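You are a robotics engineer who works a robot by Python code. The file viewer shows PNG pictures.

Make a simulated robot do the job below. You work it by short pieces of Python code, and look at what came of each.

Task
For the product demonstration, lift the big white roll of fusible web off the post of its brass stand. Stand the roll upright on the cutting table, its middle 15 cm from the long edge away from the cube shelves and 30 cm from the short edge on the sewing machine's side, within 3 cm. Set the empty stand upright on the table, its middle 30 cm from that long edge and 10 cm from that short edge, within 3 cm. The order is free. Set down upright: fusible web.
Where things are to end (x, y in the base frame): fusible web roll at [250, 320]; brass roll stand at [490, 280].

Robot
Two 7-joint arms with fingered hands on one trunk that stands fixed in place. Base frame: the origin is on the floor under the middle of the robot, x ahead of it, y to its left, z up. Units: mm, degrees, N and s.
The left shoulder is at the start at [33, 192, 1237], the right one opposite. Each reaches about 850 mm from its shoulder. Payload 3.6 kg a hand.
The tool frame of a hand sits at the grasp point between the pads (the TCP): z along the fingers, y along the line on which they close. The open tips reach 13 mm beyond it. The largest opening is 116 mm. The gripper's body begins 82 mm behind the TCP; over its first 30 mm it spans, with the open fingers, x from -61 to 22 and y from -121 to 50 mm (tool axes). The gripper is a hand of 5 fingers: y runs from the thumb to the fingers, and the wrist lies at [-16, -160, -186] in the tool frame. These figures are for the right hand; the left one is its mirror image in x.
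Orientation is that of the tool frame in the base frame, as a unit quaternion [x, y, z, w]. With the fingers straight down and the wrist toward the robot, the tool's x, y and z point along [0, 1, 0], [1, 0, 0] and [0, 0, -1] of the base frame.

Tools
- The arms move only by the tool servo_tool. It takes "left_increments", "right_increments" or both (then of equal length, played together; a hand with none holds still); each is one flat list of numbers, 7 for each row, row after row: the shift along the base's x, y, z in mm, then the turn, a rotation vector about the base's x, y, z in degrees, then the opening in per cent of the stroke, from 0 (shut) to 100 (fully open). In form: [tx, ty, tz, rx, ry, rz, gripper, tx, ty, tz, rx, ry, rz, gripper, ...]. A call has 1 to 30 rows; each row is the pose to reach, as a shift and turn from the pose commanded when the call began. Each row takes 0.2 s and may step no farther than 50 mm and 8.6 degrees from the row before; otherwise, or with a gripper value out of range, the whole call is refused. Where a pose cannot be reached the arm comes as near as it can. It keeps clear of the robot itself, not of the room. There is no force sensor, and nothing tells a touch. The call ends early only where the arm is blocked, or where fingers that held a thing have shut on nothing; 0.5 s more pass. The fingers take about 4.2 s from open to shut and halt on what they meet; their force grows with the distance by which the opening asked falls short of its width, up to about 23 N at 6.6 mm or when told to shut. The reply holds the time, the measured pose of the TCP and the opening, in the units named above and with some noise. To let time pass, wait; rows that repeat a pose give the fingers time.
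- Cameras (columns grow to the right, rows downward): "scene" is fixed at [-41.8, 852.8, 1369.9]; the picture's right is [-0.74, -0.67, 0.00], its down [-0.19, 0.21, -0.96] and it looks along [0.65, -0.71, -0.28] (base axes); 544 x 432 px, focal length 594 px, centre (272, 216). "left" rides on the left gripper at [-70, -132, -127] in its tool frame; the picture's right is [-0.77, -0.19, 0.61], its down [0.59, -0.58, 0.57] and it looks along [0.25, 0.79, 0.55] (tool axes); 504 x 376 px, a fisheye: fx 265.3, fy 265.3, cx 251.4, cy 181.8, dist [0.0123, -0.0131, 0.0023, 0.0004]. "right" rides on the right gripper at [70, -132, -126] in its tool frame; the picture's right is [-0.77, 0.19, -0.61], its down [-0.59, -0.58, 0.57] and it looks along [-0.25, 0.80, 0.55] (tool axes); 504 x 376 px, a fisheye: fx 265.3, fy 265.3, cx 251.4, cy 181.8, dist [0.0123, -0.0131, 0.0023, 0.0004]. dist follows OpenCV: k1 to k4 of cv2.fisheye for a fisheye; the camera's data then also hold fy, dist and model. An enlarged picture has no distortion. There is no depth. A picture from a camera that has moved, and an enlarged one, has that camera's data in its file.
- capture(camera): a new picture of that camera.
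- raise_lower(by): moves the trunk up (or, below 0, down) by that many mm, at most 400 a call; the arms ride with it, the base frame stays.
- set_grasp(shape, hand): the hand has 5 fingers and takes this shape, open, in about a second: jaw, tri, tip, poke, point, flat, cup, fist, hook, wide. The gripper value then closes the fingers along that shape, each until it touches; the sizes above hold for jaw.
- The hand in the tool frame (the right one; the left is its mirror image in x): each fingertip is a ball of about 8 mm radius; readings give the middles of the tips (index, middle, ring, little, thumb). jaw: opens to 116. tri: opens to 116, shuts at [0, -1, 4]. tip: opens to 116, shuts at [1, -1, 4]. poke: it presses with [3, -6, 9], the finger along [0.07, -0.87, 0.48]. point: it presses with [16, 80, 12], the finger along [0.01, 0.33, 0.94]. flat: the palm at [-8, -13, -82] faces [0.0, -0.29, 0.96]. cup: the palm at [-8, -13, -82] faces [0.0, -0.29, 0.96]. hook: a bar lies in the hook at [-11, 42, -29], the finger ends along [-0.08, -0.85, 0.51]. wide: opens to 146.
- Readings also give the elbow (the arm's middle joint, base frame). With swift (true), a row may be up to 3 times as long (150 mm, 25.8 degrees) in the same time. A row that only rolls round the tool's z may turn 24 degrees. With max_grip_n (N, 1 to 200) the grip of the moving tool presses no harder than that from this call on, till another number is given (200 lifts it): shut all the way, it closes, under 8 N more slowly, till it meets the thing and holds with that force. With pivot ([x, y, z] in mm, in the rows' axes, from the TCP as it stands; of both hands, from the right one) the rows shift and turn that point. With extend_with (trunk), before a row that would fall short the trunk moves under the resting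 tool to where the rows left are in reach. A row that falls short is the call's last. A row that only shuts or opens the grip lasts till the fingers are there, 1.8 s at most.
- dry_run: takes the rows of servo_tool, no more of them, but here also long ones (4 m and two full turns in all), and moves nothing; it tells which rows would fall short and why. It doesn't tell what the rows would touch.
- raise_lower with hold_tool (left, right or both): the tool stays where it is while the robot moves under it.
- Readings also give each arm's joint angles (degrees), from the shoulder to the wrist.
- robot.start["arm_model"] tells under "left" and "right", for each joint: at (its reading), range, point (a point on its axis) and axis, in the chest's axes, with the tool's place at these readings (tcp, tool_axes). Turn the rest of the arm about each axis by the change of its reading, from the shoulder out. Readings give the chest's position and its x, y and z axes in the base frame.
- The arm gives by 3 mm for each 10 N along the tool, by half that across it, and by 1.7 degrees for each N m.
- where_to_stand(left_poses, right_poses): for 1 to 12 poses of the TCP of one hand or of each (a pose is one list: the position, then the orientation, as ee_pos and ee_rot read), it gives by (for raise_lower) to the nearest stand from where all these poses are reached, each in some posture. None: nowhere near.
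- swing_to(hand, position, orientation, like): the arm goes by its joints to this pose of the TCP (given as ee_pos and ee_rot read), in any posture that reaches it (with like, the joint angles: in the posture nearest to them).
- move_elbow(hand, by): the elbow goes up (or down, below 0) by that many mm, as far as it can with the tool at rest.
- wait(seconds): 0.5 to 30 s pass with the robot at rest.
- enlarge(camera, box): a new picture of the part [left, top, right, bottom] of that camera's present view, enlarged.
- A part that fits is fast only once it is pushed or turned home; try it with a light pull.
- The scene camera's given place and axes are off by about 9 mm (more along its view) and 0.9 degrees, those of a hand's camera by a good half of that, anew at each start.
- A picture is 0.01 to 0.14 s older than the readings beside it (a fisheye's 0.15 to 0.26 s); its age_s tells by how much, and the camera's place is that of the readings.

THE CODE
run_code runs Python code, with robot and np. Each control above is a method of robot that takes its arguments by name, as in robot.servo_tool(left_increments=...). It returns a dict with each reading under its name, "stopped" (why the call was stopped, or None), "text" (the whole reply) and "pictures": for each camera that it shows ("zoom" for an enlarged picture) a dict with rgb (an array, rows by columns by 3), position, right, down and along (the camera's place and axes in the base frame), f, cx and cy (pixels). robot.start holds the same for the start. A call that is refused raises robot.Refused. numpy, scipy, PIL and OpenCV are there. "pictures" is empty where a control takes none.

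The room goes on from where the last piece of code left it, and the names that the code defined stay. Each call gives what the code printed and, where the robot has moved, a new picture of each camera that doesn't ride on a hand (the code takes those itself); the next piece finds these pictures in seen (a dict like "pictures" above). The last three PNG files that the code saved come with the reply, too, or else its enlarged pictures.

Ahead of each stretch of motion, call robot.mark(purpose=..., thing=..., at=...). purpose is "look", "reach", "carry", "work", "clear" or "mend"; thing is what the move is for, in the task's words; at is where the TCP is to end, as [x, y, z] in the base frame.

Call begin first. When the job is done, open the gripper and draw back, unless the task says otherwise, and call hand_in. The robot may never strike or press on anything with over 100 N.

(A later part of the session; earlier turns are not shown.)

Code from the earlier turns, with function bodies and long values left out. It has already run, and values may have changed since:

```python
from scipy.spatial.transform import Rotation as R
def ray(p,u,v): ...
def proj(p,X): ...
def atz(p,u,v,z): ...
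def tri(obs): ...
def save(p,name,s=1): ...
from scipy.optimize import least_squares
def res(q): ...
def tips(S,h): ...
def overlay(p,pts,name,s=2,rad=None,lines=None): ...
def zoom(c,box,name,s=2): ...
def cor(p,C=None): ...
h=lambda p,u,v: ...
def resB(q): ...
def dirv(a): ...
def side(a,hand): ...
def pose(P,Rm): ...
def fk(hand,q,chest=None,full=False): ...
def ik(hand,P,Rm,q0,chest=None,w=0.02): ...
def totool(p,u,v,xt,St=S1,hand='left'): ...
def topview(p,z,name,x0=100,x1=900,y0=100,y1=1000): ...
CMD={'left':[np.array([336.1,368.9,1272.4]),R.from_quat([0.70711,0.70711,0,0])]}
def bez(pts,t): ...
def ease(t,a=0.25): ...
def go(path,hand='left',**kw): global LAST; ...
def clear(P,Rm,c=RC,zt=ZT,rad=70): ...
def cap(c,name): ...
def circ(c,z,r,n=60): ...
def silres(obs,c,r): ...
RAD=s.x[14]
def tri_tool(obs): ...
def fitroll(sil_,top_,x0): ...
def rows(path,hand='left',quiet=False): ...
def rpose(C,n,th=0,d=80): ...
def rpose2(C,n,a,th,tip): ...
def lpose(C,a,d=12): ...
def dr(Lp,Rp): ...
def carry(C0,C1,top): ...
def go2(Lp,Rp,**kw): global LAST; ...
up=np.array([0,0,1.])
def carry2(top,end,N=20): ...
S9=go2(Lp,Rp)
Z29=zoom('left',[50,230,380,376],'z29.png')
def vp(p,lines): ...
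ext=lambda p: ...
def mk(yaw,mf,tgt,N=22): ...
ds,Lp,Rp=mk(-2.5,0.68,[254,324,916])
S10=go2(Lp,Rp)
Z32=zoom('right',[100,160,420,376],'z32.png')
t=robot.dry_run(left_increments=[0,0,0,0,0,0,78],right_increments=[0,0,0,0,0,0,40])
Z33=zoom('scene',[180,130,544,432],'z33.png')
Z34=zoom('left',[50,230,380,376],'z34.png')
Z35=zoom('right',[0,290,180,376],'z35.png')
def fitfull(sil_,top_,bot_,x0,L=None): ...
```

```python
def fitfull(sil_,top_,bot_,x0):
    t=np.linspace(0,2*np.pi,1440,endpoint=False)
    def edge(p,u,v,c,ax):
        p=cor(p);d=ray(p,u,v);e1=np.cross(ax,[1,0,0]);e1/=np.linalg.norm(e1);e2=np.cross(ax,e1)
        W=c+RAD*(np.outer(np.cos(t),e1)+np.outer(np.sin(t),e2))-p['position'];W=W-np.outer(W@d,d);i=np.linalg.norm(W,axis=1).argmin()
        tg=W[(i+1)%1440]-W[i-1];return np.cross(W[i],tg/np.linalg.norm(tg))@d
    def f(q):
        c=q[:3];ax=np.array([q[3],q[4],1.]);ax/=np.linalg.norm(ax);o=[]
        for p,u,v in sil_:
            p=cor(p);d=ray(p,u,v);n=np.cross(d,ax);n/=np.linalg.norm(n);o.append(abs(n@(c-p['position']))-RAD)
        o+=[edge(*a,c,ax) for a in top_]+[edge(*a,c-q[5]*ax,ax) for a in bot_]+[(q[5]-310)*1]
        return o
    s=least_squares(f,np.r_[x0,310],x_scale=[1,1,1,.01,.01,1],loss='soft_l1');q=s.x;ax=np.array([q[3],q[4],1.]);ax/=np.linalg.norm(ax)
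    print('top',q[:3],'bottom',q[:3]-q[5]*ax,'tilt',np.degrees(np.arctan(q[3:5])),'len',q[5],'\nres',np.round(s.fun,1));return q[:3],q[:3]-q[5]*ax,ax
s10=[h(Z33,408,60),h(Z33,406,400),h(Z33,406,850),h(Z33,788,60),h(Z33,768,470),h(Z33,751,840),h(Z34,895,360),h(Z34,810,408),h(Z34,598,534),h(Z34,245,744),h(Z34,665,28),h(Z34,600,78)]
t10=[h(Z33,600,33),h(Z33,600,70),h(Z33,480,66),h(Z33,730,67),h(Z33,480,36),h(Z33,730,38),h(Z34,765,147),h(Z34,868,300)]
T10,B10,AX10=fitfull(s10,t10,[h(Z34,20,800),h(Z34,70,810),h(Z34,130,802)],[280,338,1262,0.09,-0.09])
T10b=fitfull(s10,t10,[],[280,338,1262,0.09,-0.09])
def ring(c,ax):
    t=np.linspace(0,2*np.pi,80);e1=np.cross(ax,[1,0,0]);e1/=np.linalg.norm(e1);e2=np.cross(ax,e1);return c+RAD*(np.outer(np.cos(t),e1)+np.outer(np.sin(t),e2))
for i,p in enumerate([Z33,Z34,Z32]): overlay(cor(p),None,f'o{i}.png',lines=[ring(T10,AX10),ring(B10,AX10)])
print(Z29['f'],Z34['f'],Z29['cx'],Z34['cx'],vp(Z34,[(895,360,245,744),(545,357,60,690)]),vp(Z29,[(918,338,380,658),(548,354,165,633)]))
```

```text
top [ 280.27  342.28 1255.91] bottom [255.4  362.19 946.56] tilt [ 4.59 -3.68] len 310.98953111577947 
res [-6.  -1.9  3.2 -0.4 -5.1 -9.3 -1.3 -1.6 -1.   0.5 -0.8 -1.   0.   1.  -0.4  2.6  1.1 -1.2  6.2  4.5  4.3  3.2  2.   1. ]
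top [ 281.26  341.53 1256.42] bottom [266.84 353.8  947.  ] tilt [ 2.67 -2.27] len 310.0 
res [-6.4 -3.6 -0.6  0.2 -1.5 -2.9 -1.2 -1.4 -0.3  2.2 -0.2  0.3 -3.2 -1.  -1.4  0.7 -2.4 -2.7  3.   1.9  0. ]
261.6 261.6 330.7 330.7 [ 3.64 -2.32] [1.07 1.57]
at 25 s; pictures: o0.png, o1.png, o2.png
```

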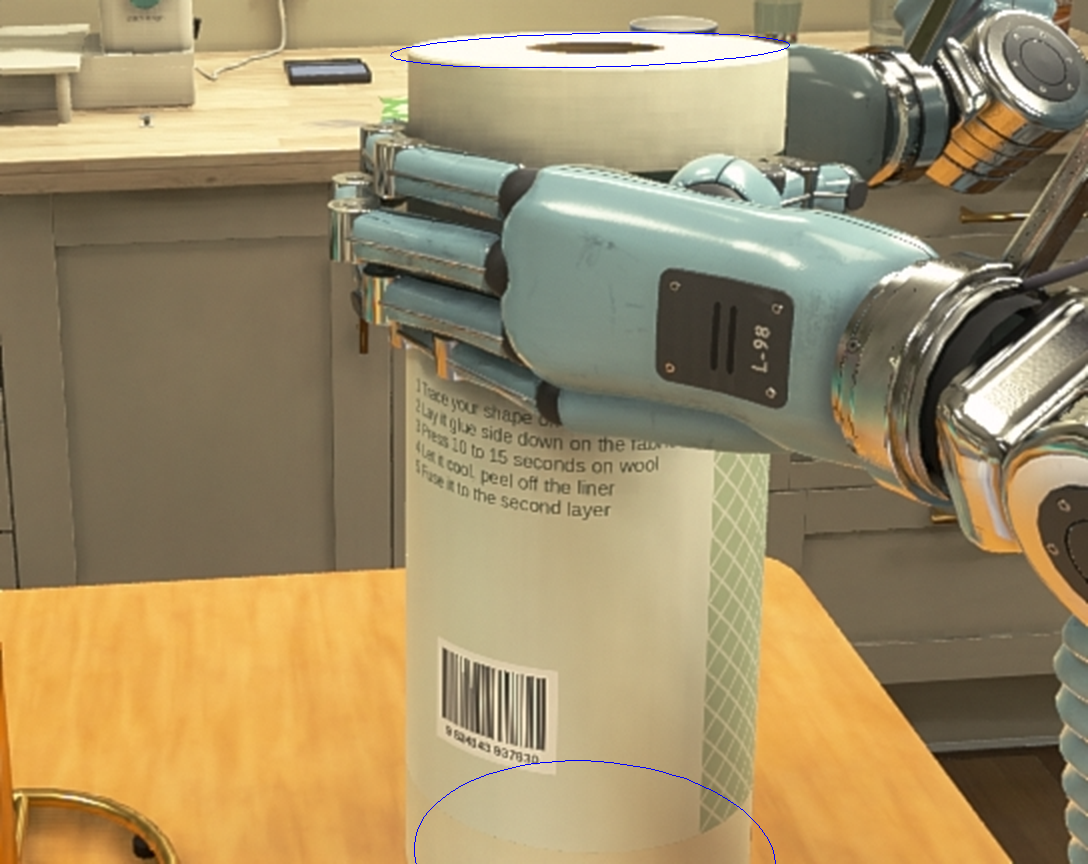

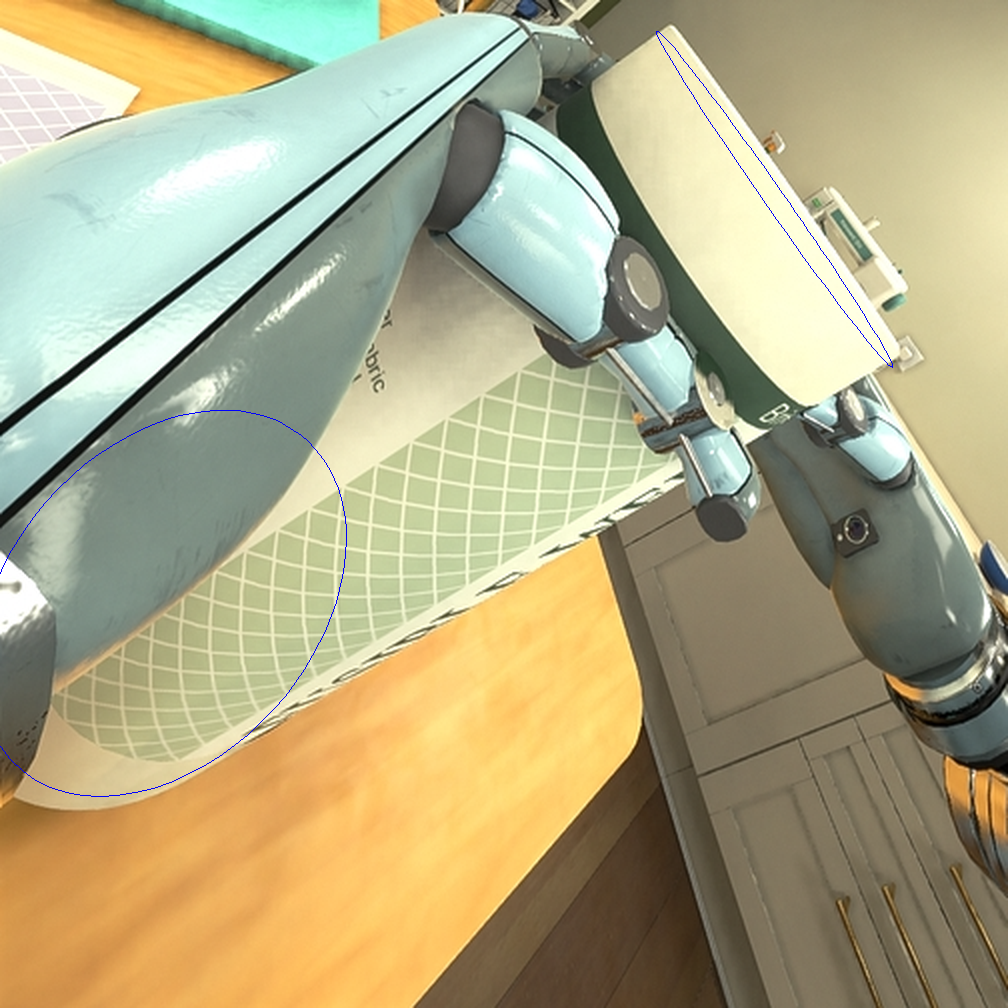

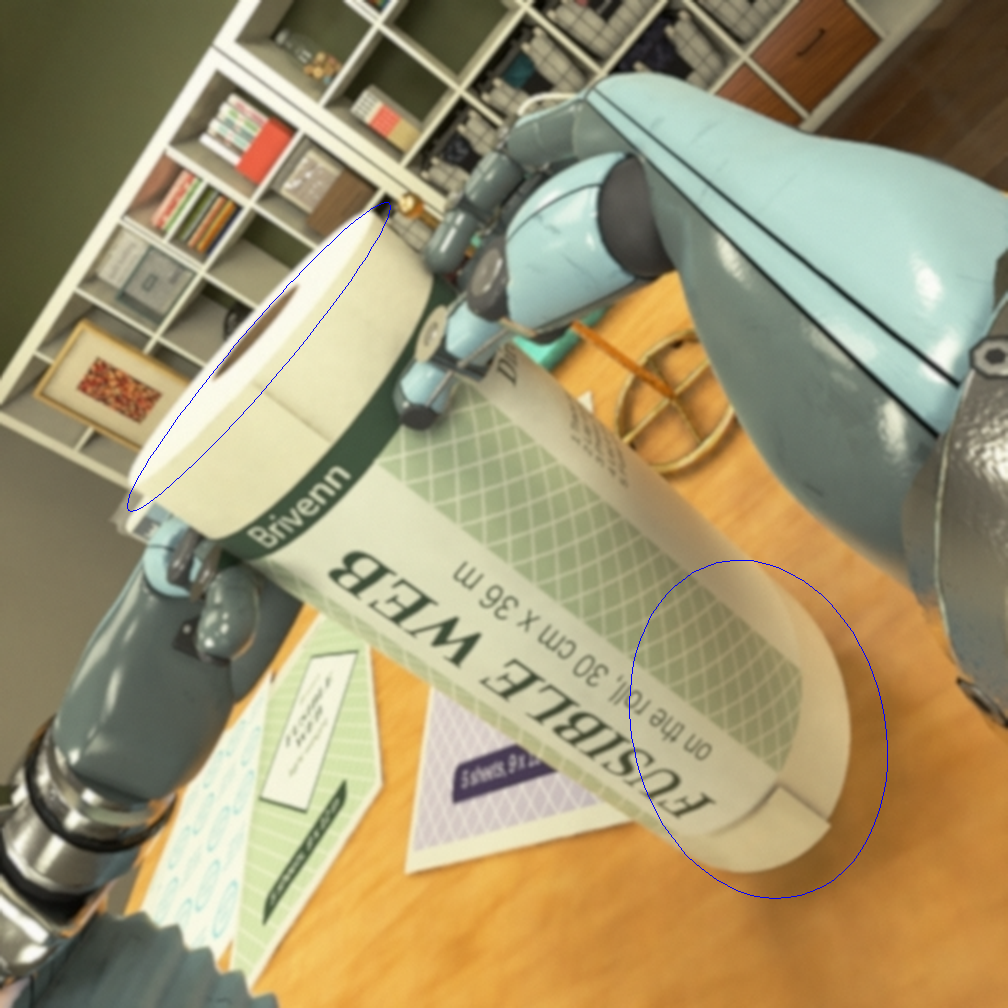

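```python
RL2=CMD['left'][1];RR2=CMD['right'][1]
PLd=CMD['left'][0]+RL2.apply([0,0,8])+up*1;PRd=PLd+np.array([28.3,-51.8,-1.5])
Lp=[(CMD['left'][0]+(PLd-CMD['left'][0])*k,RL2,78) for k in (0.7,1,1)]
Rp=[(CMD['right'][0]+(PRd-CMD['right'][0])*np.array([k,k,kz]),RR2,40) for k,kz in ((0.7,0.1),(1,0.55),(1,1))]
robot.mark(purpose='mend',thing='fusible web roll',at=[float(v) for v in PLd])
S11=go2(Lp,Rp)
Z36=zoom('scene',[180,130,544,432],'z36.png');Z37=zoom('left',[50,230,380,376],'z37.png');Z38=zoom('right',[100,160,420,376],'z38.png')
d=np.array([-22,-20,0.])
print(dr([(PLd-up*90,RL2,78),(PLd+d-up*120,RL2,78),(PLd+d-up*155,RL2,78)],[(PRd-up*90,RR2,40),(PRd+d-up*120,RR2,40),(PRd+d-up*155,RR2,40)]))
```

```text
rows 3 max step [5.6 0. ]
rows 3 max step [7.9 0. ]
stopped stopped in row 3 (left hand): the arm was blocked; the commanded pose is now the measured one
t: 25.8
left_ee_pos: [265.0, 350.7, 1217.1]
left_ee_rot: [0.385, 0.595, -0.382, 0.594]
left_opening: 134.3
left_shape: wide
left_fingertips: [[-8.1, 68.5, 1.2], [11.4, 79.3, -4.7], [28.1, 77.6, -6.3], [45.2, 77.5, -32.2], [1.7, -71.7, 0.3]]
left_joint angles: [2.3, 18.0, 90.5, 139.0, 106.7, -95.5, 67.3]
left_elbow: [35.0, 317.4, 949.9]
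right_ee_pos: [308.3, 277.9, 1212.1]
right_ee_rot: [-0.382, -0.588, -0.39, 0.597]
right_opening: 47.4
right_shape: jaw
right_fingertips: [[8.6, 29.6, 5.4], [-10.8, 31.9, 3.2], [-27.3, 31.7, -0.3], [-43.9, 34.3, -16.9], [0.3, -32.5, 5.7]]
right_joint angles: [120.4, 22.1, -108.3, 132.4, -20.9, -70.8, -132.8]
right_elbow: [338.4, -140.1, 1390.3]
left joints allow a turn about the tool's z of: [130.0, -140.0]
right joints allow a turn about the tool's z of: [120.0, -130.0]
trunk travel left (down, up): [-429.0, 333.0]
chest position: [22.6, -1.1, 1235.3]
chest axes: [[0.9979, -0.0016, -0.0645], [0.0017, 1.0, 0.0008], [0.0645, -0.0009, 0.9979]]
stopped in row 3 (left hand): the arm was blocked; the commanded pose is now the measured one
left err base [-1.57 10.65 -4.05] tool [  4.13   2.76 -10.37] rot tool [-0.99 -0.15 -0.09]
right err base [ 13.43 -10.35  -7.55] tool [ -7.43   7.83 -15.09] rot tool [-0.77  0.25  0.35]
every row is in reach
at 26 s; pictures: scene, z36.png, z37.png, z38.png
```

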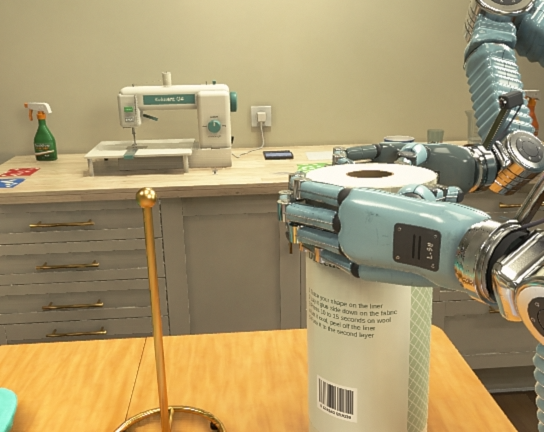

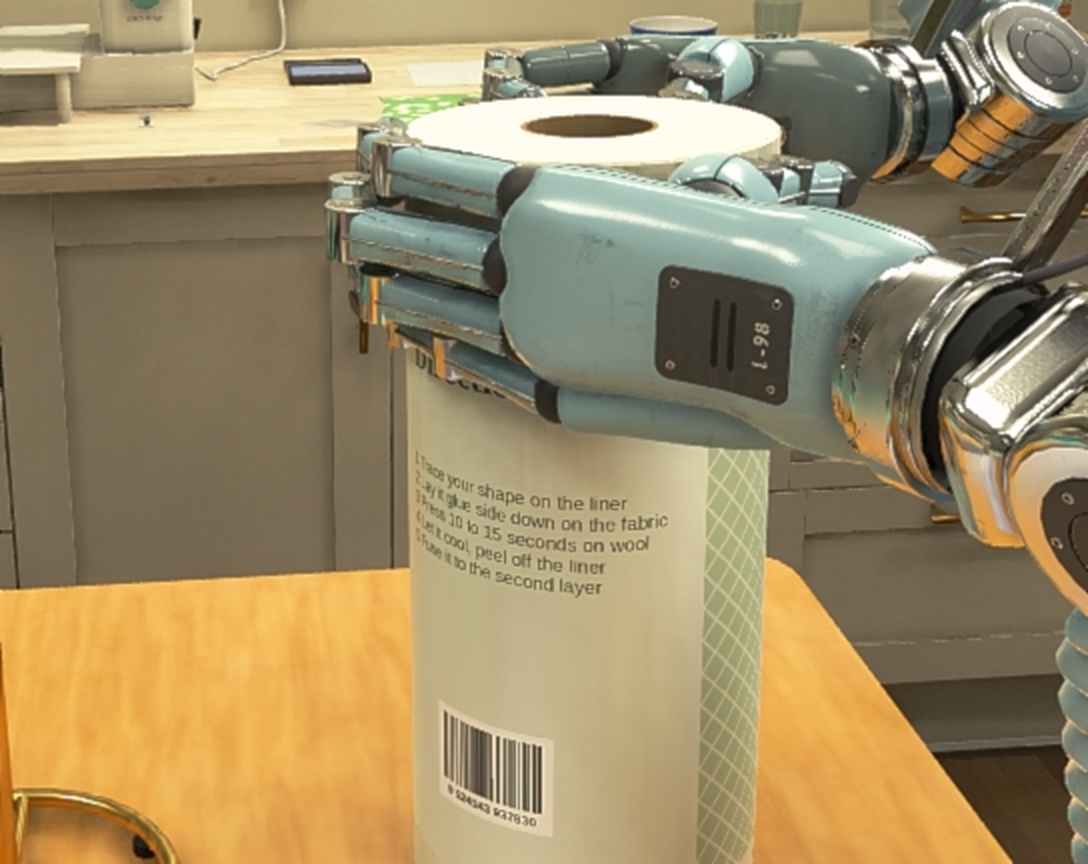

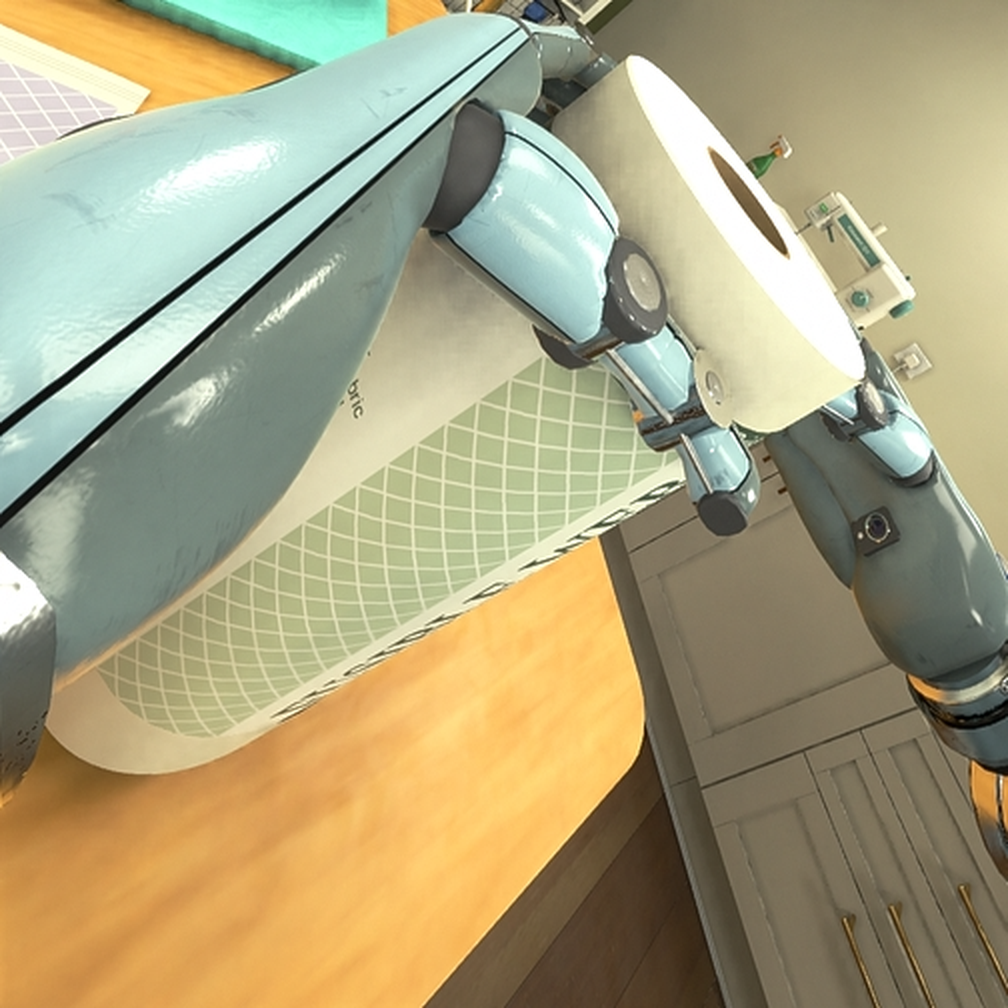

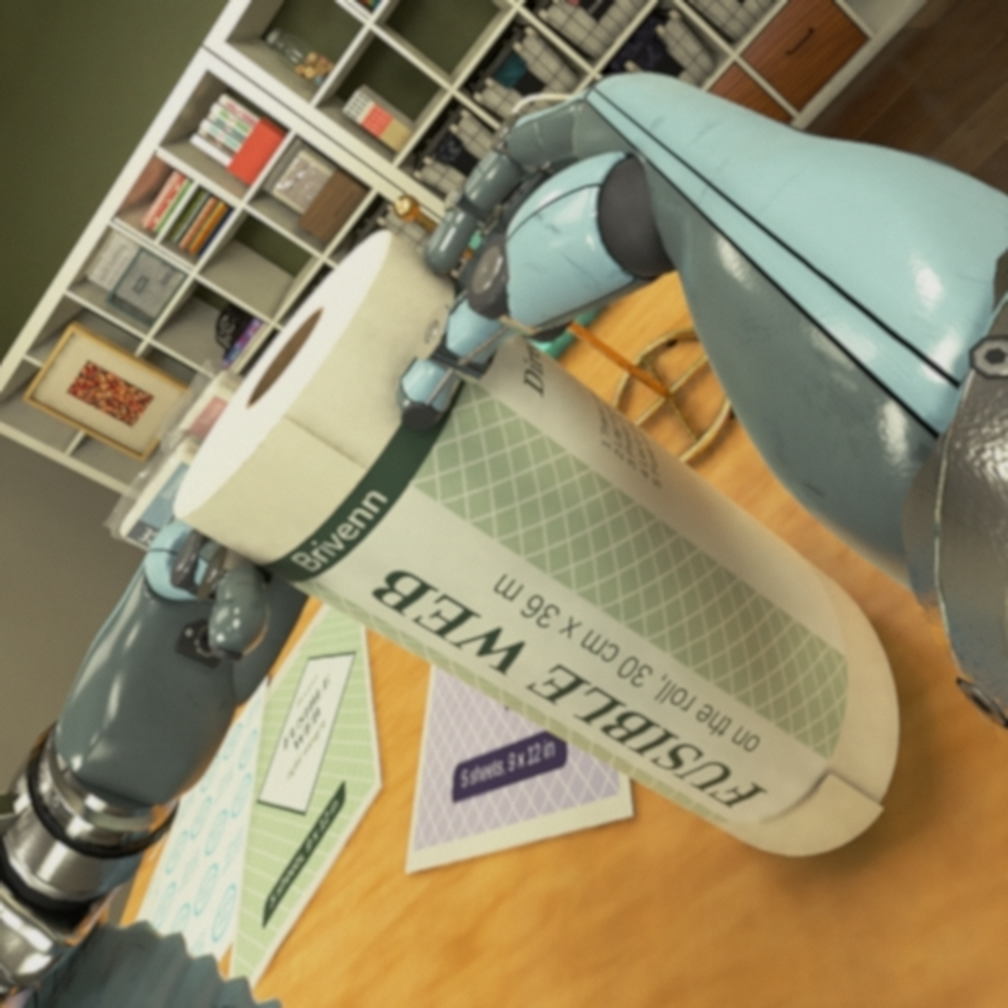

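```python
import time
time.sleep(1.5)
t=robot.dry_run(left_increments=[0,0,0,0,0,0,78],right_increments=[0,0,0,0,0,0,40]);print(t['text'])
print(tips(S11,'left'));print(tips(S11,'right'))
Z39=zoom('scene',[180,130,544,432],'z39.png');Z40=zoom('left',[50,230,380,376],'z40.png');Z41=zoom('right',[100,160,420,376],'z41.png')
print(Z41['S'],Z41['age_s'])
```

```text
every row is in reach
left fingertips at the last pose, as now bent (base frame): [[327.0, 376.0, 1227.0], [334.0, 385.0, 1208.0], [332.0, 388.0, 1191.0], [321.0, 410.0, 1174.0], [197.0, 320.0, 1216.0]]
right fingertips at the last pose, as now bent (base frame): [[329.0, 297.0, 1222.0], [331.0, 297.0, 1203.0], [332.0, 294.0, 1186.0], [341.0, 280.0, 1169.0], [272.0, 272.0, 1213.0]]
[[ 327.89  377.81 1225.39]
 [ 335.32  387.73 1205.94]
 [ 333.13  388.56 1189.24]
 [ 322.38  412.18 1172.23]
 [ 199.8   320.87 1215.2 ]]
[[ 333.23  294.66 1220.86]
 [ 336.14  293.89 1201.44]
 [ 337.3   290.88 1184.88]
 [ 346.31  277.02 1168.01]
 [ 276.27  269.98 1212.41]]
{'stopped': None, 'text': '1.07 times; it has an f, cx and cy of its own', '1.07 times; it has an f, cx and cy of its own': ''} 0.213
at 26 s; pictures: scene, z39.png, z40.png, z41.png
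```

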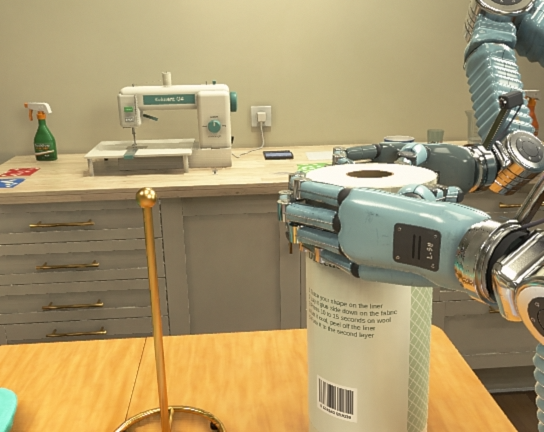

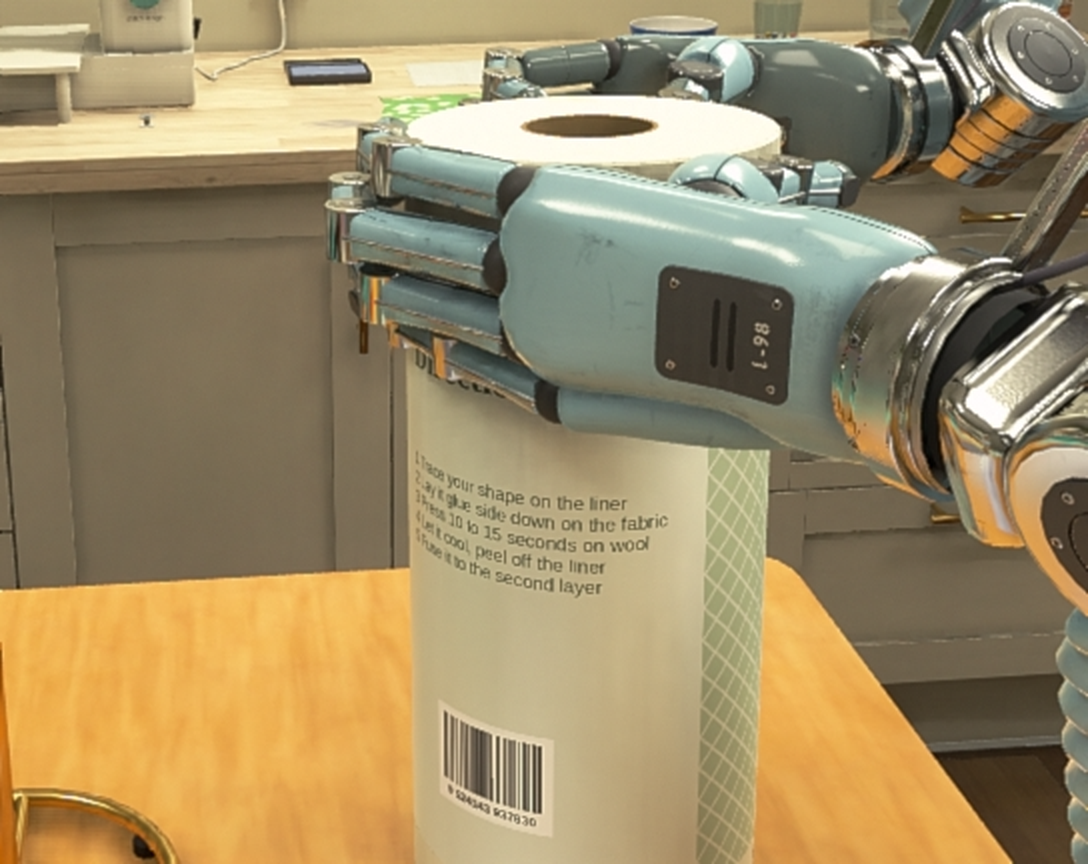

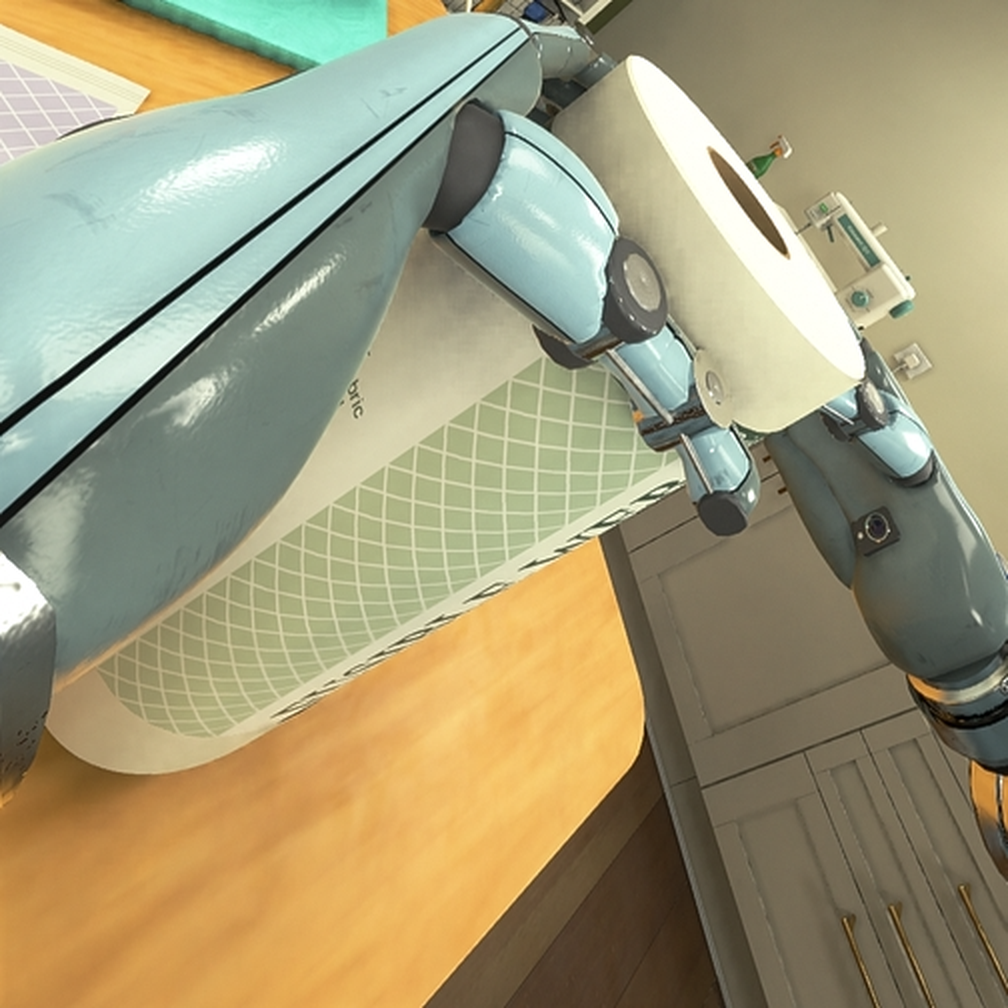

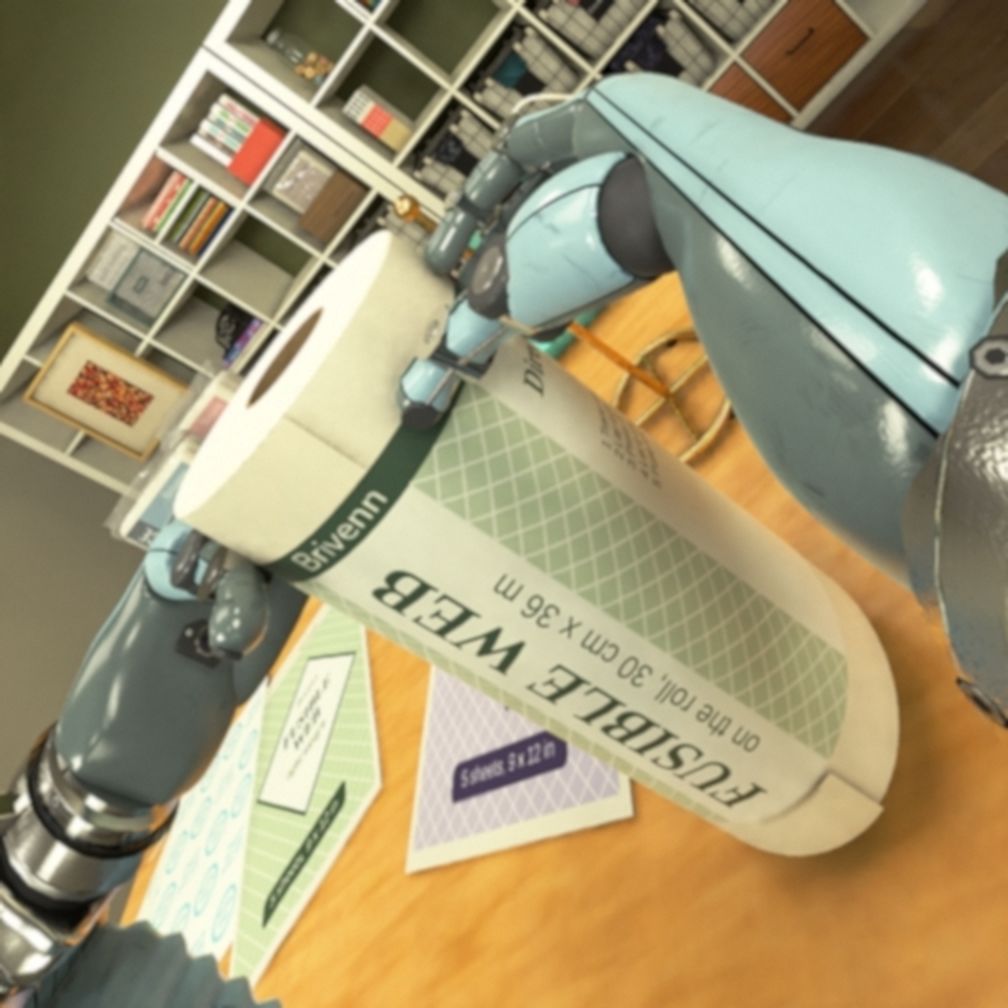

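```python
print(atz(cor(Z39),590/2,125/2,1225),atz(cor(Z39),590/2,125/2,1215))
robot.mark(purpose='mend',thing='fusible web roll',at=[float(v) for v in S11['left_ee_pos']])
S12=robot.raise_lower(by=100,hold_tool='both');print(S12['text'])
Z42=zoom('scene',[180,130,544,432],'z42.png');Z43=zoom('left',[50,230,380,376],'z43.png');Z44=zoom('right',[100,160,420,376],'z44.png')
```

```text
[ 285.84  329.31 1225.  ] [ 308.52  292.13 1215.  ]
t: 28.0
left_ee_pos: [266.3, 350.2, 1218.6]
left_ee_rot: [0.386, 0.595, -0.381, 0.593]
left_opening: 107.0
left_shape: wide
left_fingertips: [[-8.7, 60.4, 4.9], [9.7, 66.5, 3.8], [28.2, 72.0, -3.6], [45.2, 77.5, -32.2], [-1.1, -61.7, 4.0]]
left_joint angles: [2.2, 0.9, 88.0, 132.9, 99.9, -101.2, 44.4]
left_elbow: [31.0, 223.4, 1026.2]
right_ee_pos: [303.3, 280.8, 1211.6]
right_ee_rot: [-0.379, -0.591, -0.388, 0.598]
right_opening: 46.1
right_shape: jaw
right_fingertips: [[9.6, 30.8, 4.9], [-9.7, 30.2, 3.4], [-27.3, 31.7, -0.3], [-43.9, 34.3, -16.9], [-0.6, -31.2, 4.4]]
right_joint angles: [106.0, 12.2, -118.5, 122.5, -34.2, -75.4, -131.0]
right_elbow: [345.5, -115.4, 1407.1]
trunk travel left (down, up): [-529.0, 233.0]
chest position: [7.3, -0.1, 1335.7]
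chest axes: [[0.9998, -0.0002, -0.0216], [0.0002, 1.0, 0.0], [0.0216, 0.0, 0.9998]]
at 28 s; pictures: scene, z42.png, z43.png, z44.png
```

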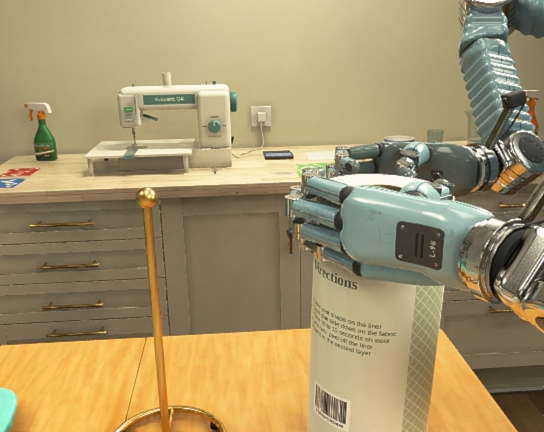

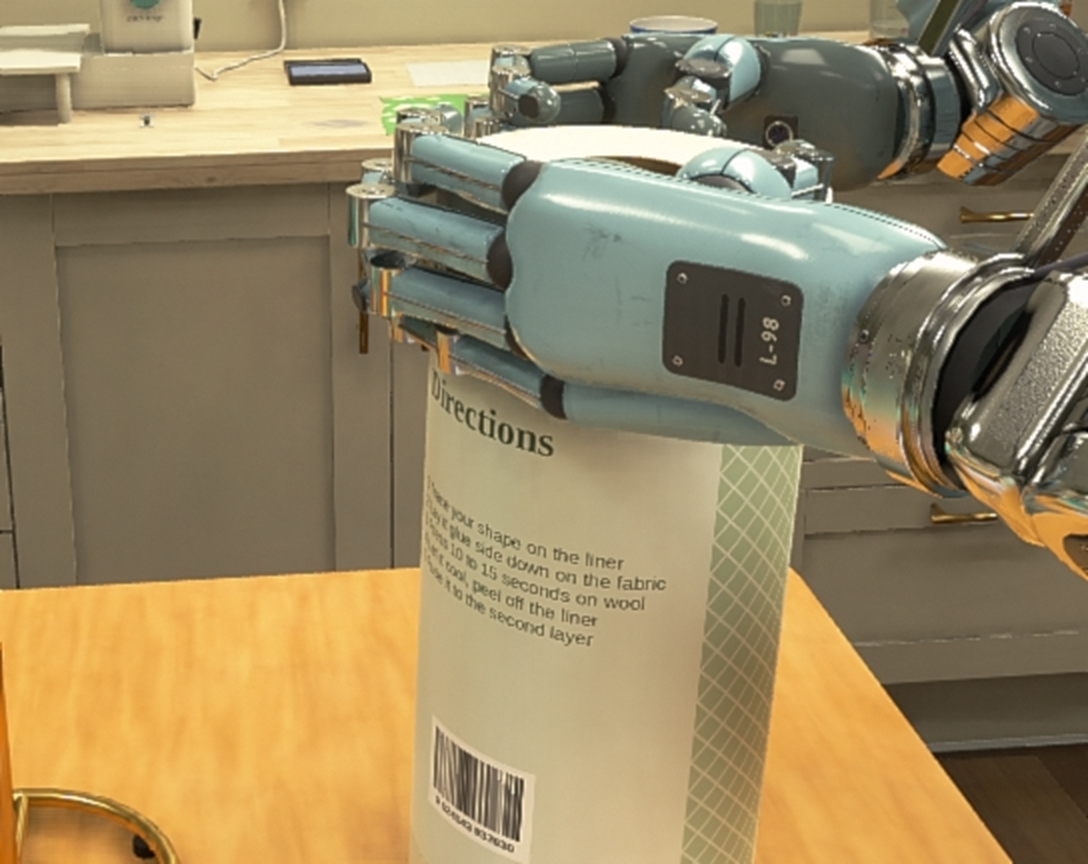

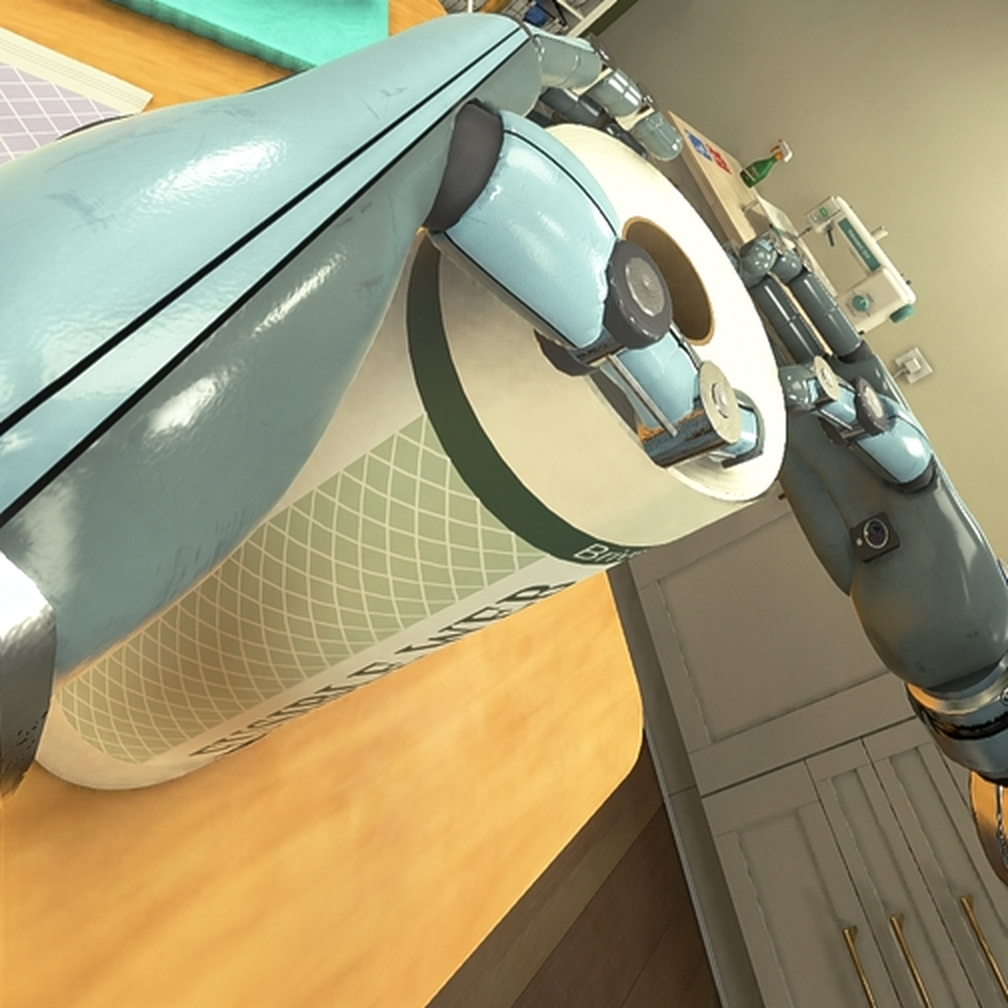

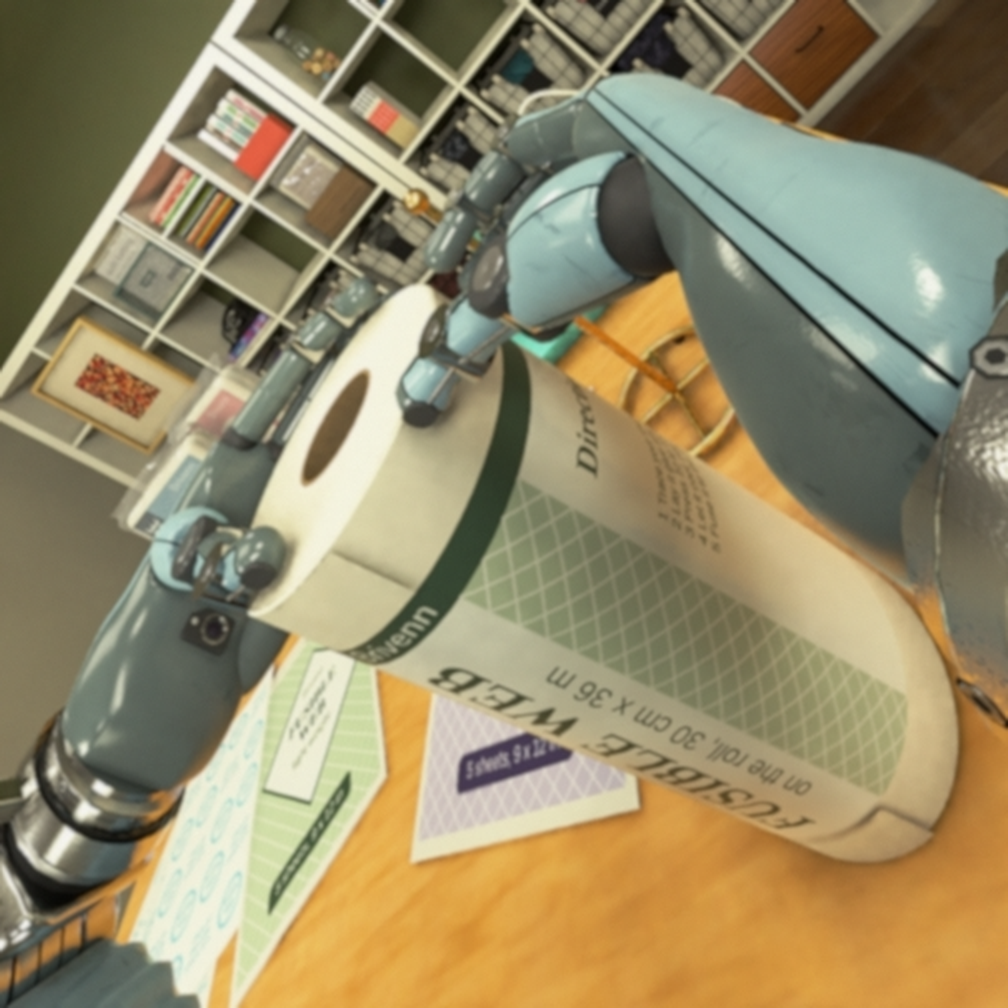

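```python
s12=[h(Z42,428,390),h(Z42,420,570),h(Z42,411,850),h(Z42,802,455),h(Z42,790,565),h(Z42,764,850),h(Z43,760,499),h(Z43,650,550),h(Z43,606,571),h(Z43,200,765)]
t12=[h(Z42,600,126),h(Z42,700,135),h(Z42,510,130),h(Z43,575,124),h(Z43,690,203),h(Z43,770,345),h(Z43,785,440),h(Z43,740,502)]
b12=[h(Z43,45,768),h(Z43,90,788),h(Z43,140,788)]
T12,B12,AX12=fitfull(s12,t12,b12,[265,335,1210,-0.03,-0.03])
print(vp(Z44,[(510,342,900,587),(255,615,820,853)]))
for i,p in enumerate([Z42,Z43,Z44]): overlay(cor(p),None,f'o{i}.png',lines=[ring(T12,AX12),ring(B12,AX12),circ([250,320],900,RAD)])
t=robot.dry_run(left_increments=[0,0,0,0,0,0,78],right_increments=[0,0,0,0,0,0,40]);print(t['text'])
print(tips(S12,'left'));print(tips(S12,'right'))
```

```text
top [ 260.28  345.58 1213.19] bottom [273.53 343.18 903.63] tilt [-2.45  0.44] len 309.84525794844706 
res [-1.8 -1.  -1.   0.1  0.2  2.4  0.  -0.5 -0.6 -2.  -0.3 -0.5  0.3 -1.   0.9  0.3 -0.4 -0.7  0.  -0.5 -0.9 -0.2]
[-2.49  0.77]
every row is in reach
left fingertips at the last pose, as now bent (base frame): [[321.0, 370.0, 1227.0], [325.0, 374.0, 1210.0], [327.0, 383.0, 1191.0], [321.0, 410.0, 1174.0], [209.0, 321.0, 1219.0]]
right fingertips at the last pose, as now bent (base frame): [[329.0, 298.0, 1222.0], [330.0, 297.0, 1203.0], [332.0, 294.0, 1186.0], [341.0, 280.0, 1169.0], [273.0, 273.0, 1212.0]]
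[[ 323.35  370.53 1227.54]
 [ 328.48  374.18 1209.17]
 [ 330.48  383.33 1190.74]
 [ 323.74  411.78 1173.94]
 [ 211.71  321.15 1219.4 ]]
[[ 329.35  297.81 1221.44]
 [ 329.4   296.5  1202.11]
 [ 332.27  294.03 1184.47]
 [ 341.45  280.25 1167.63]
 [ 273.06  271.96 1210.9 ]]
at 28 s; pictures: scene, o0.png, o1.png, o2.png
```

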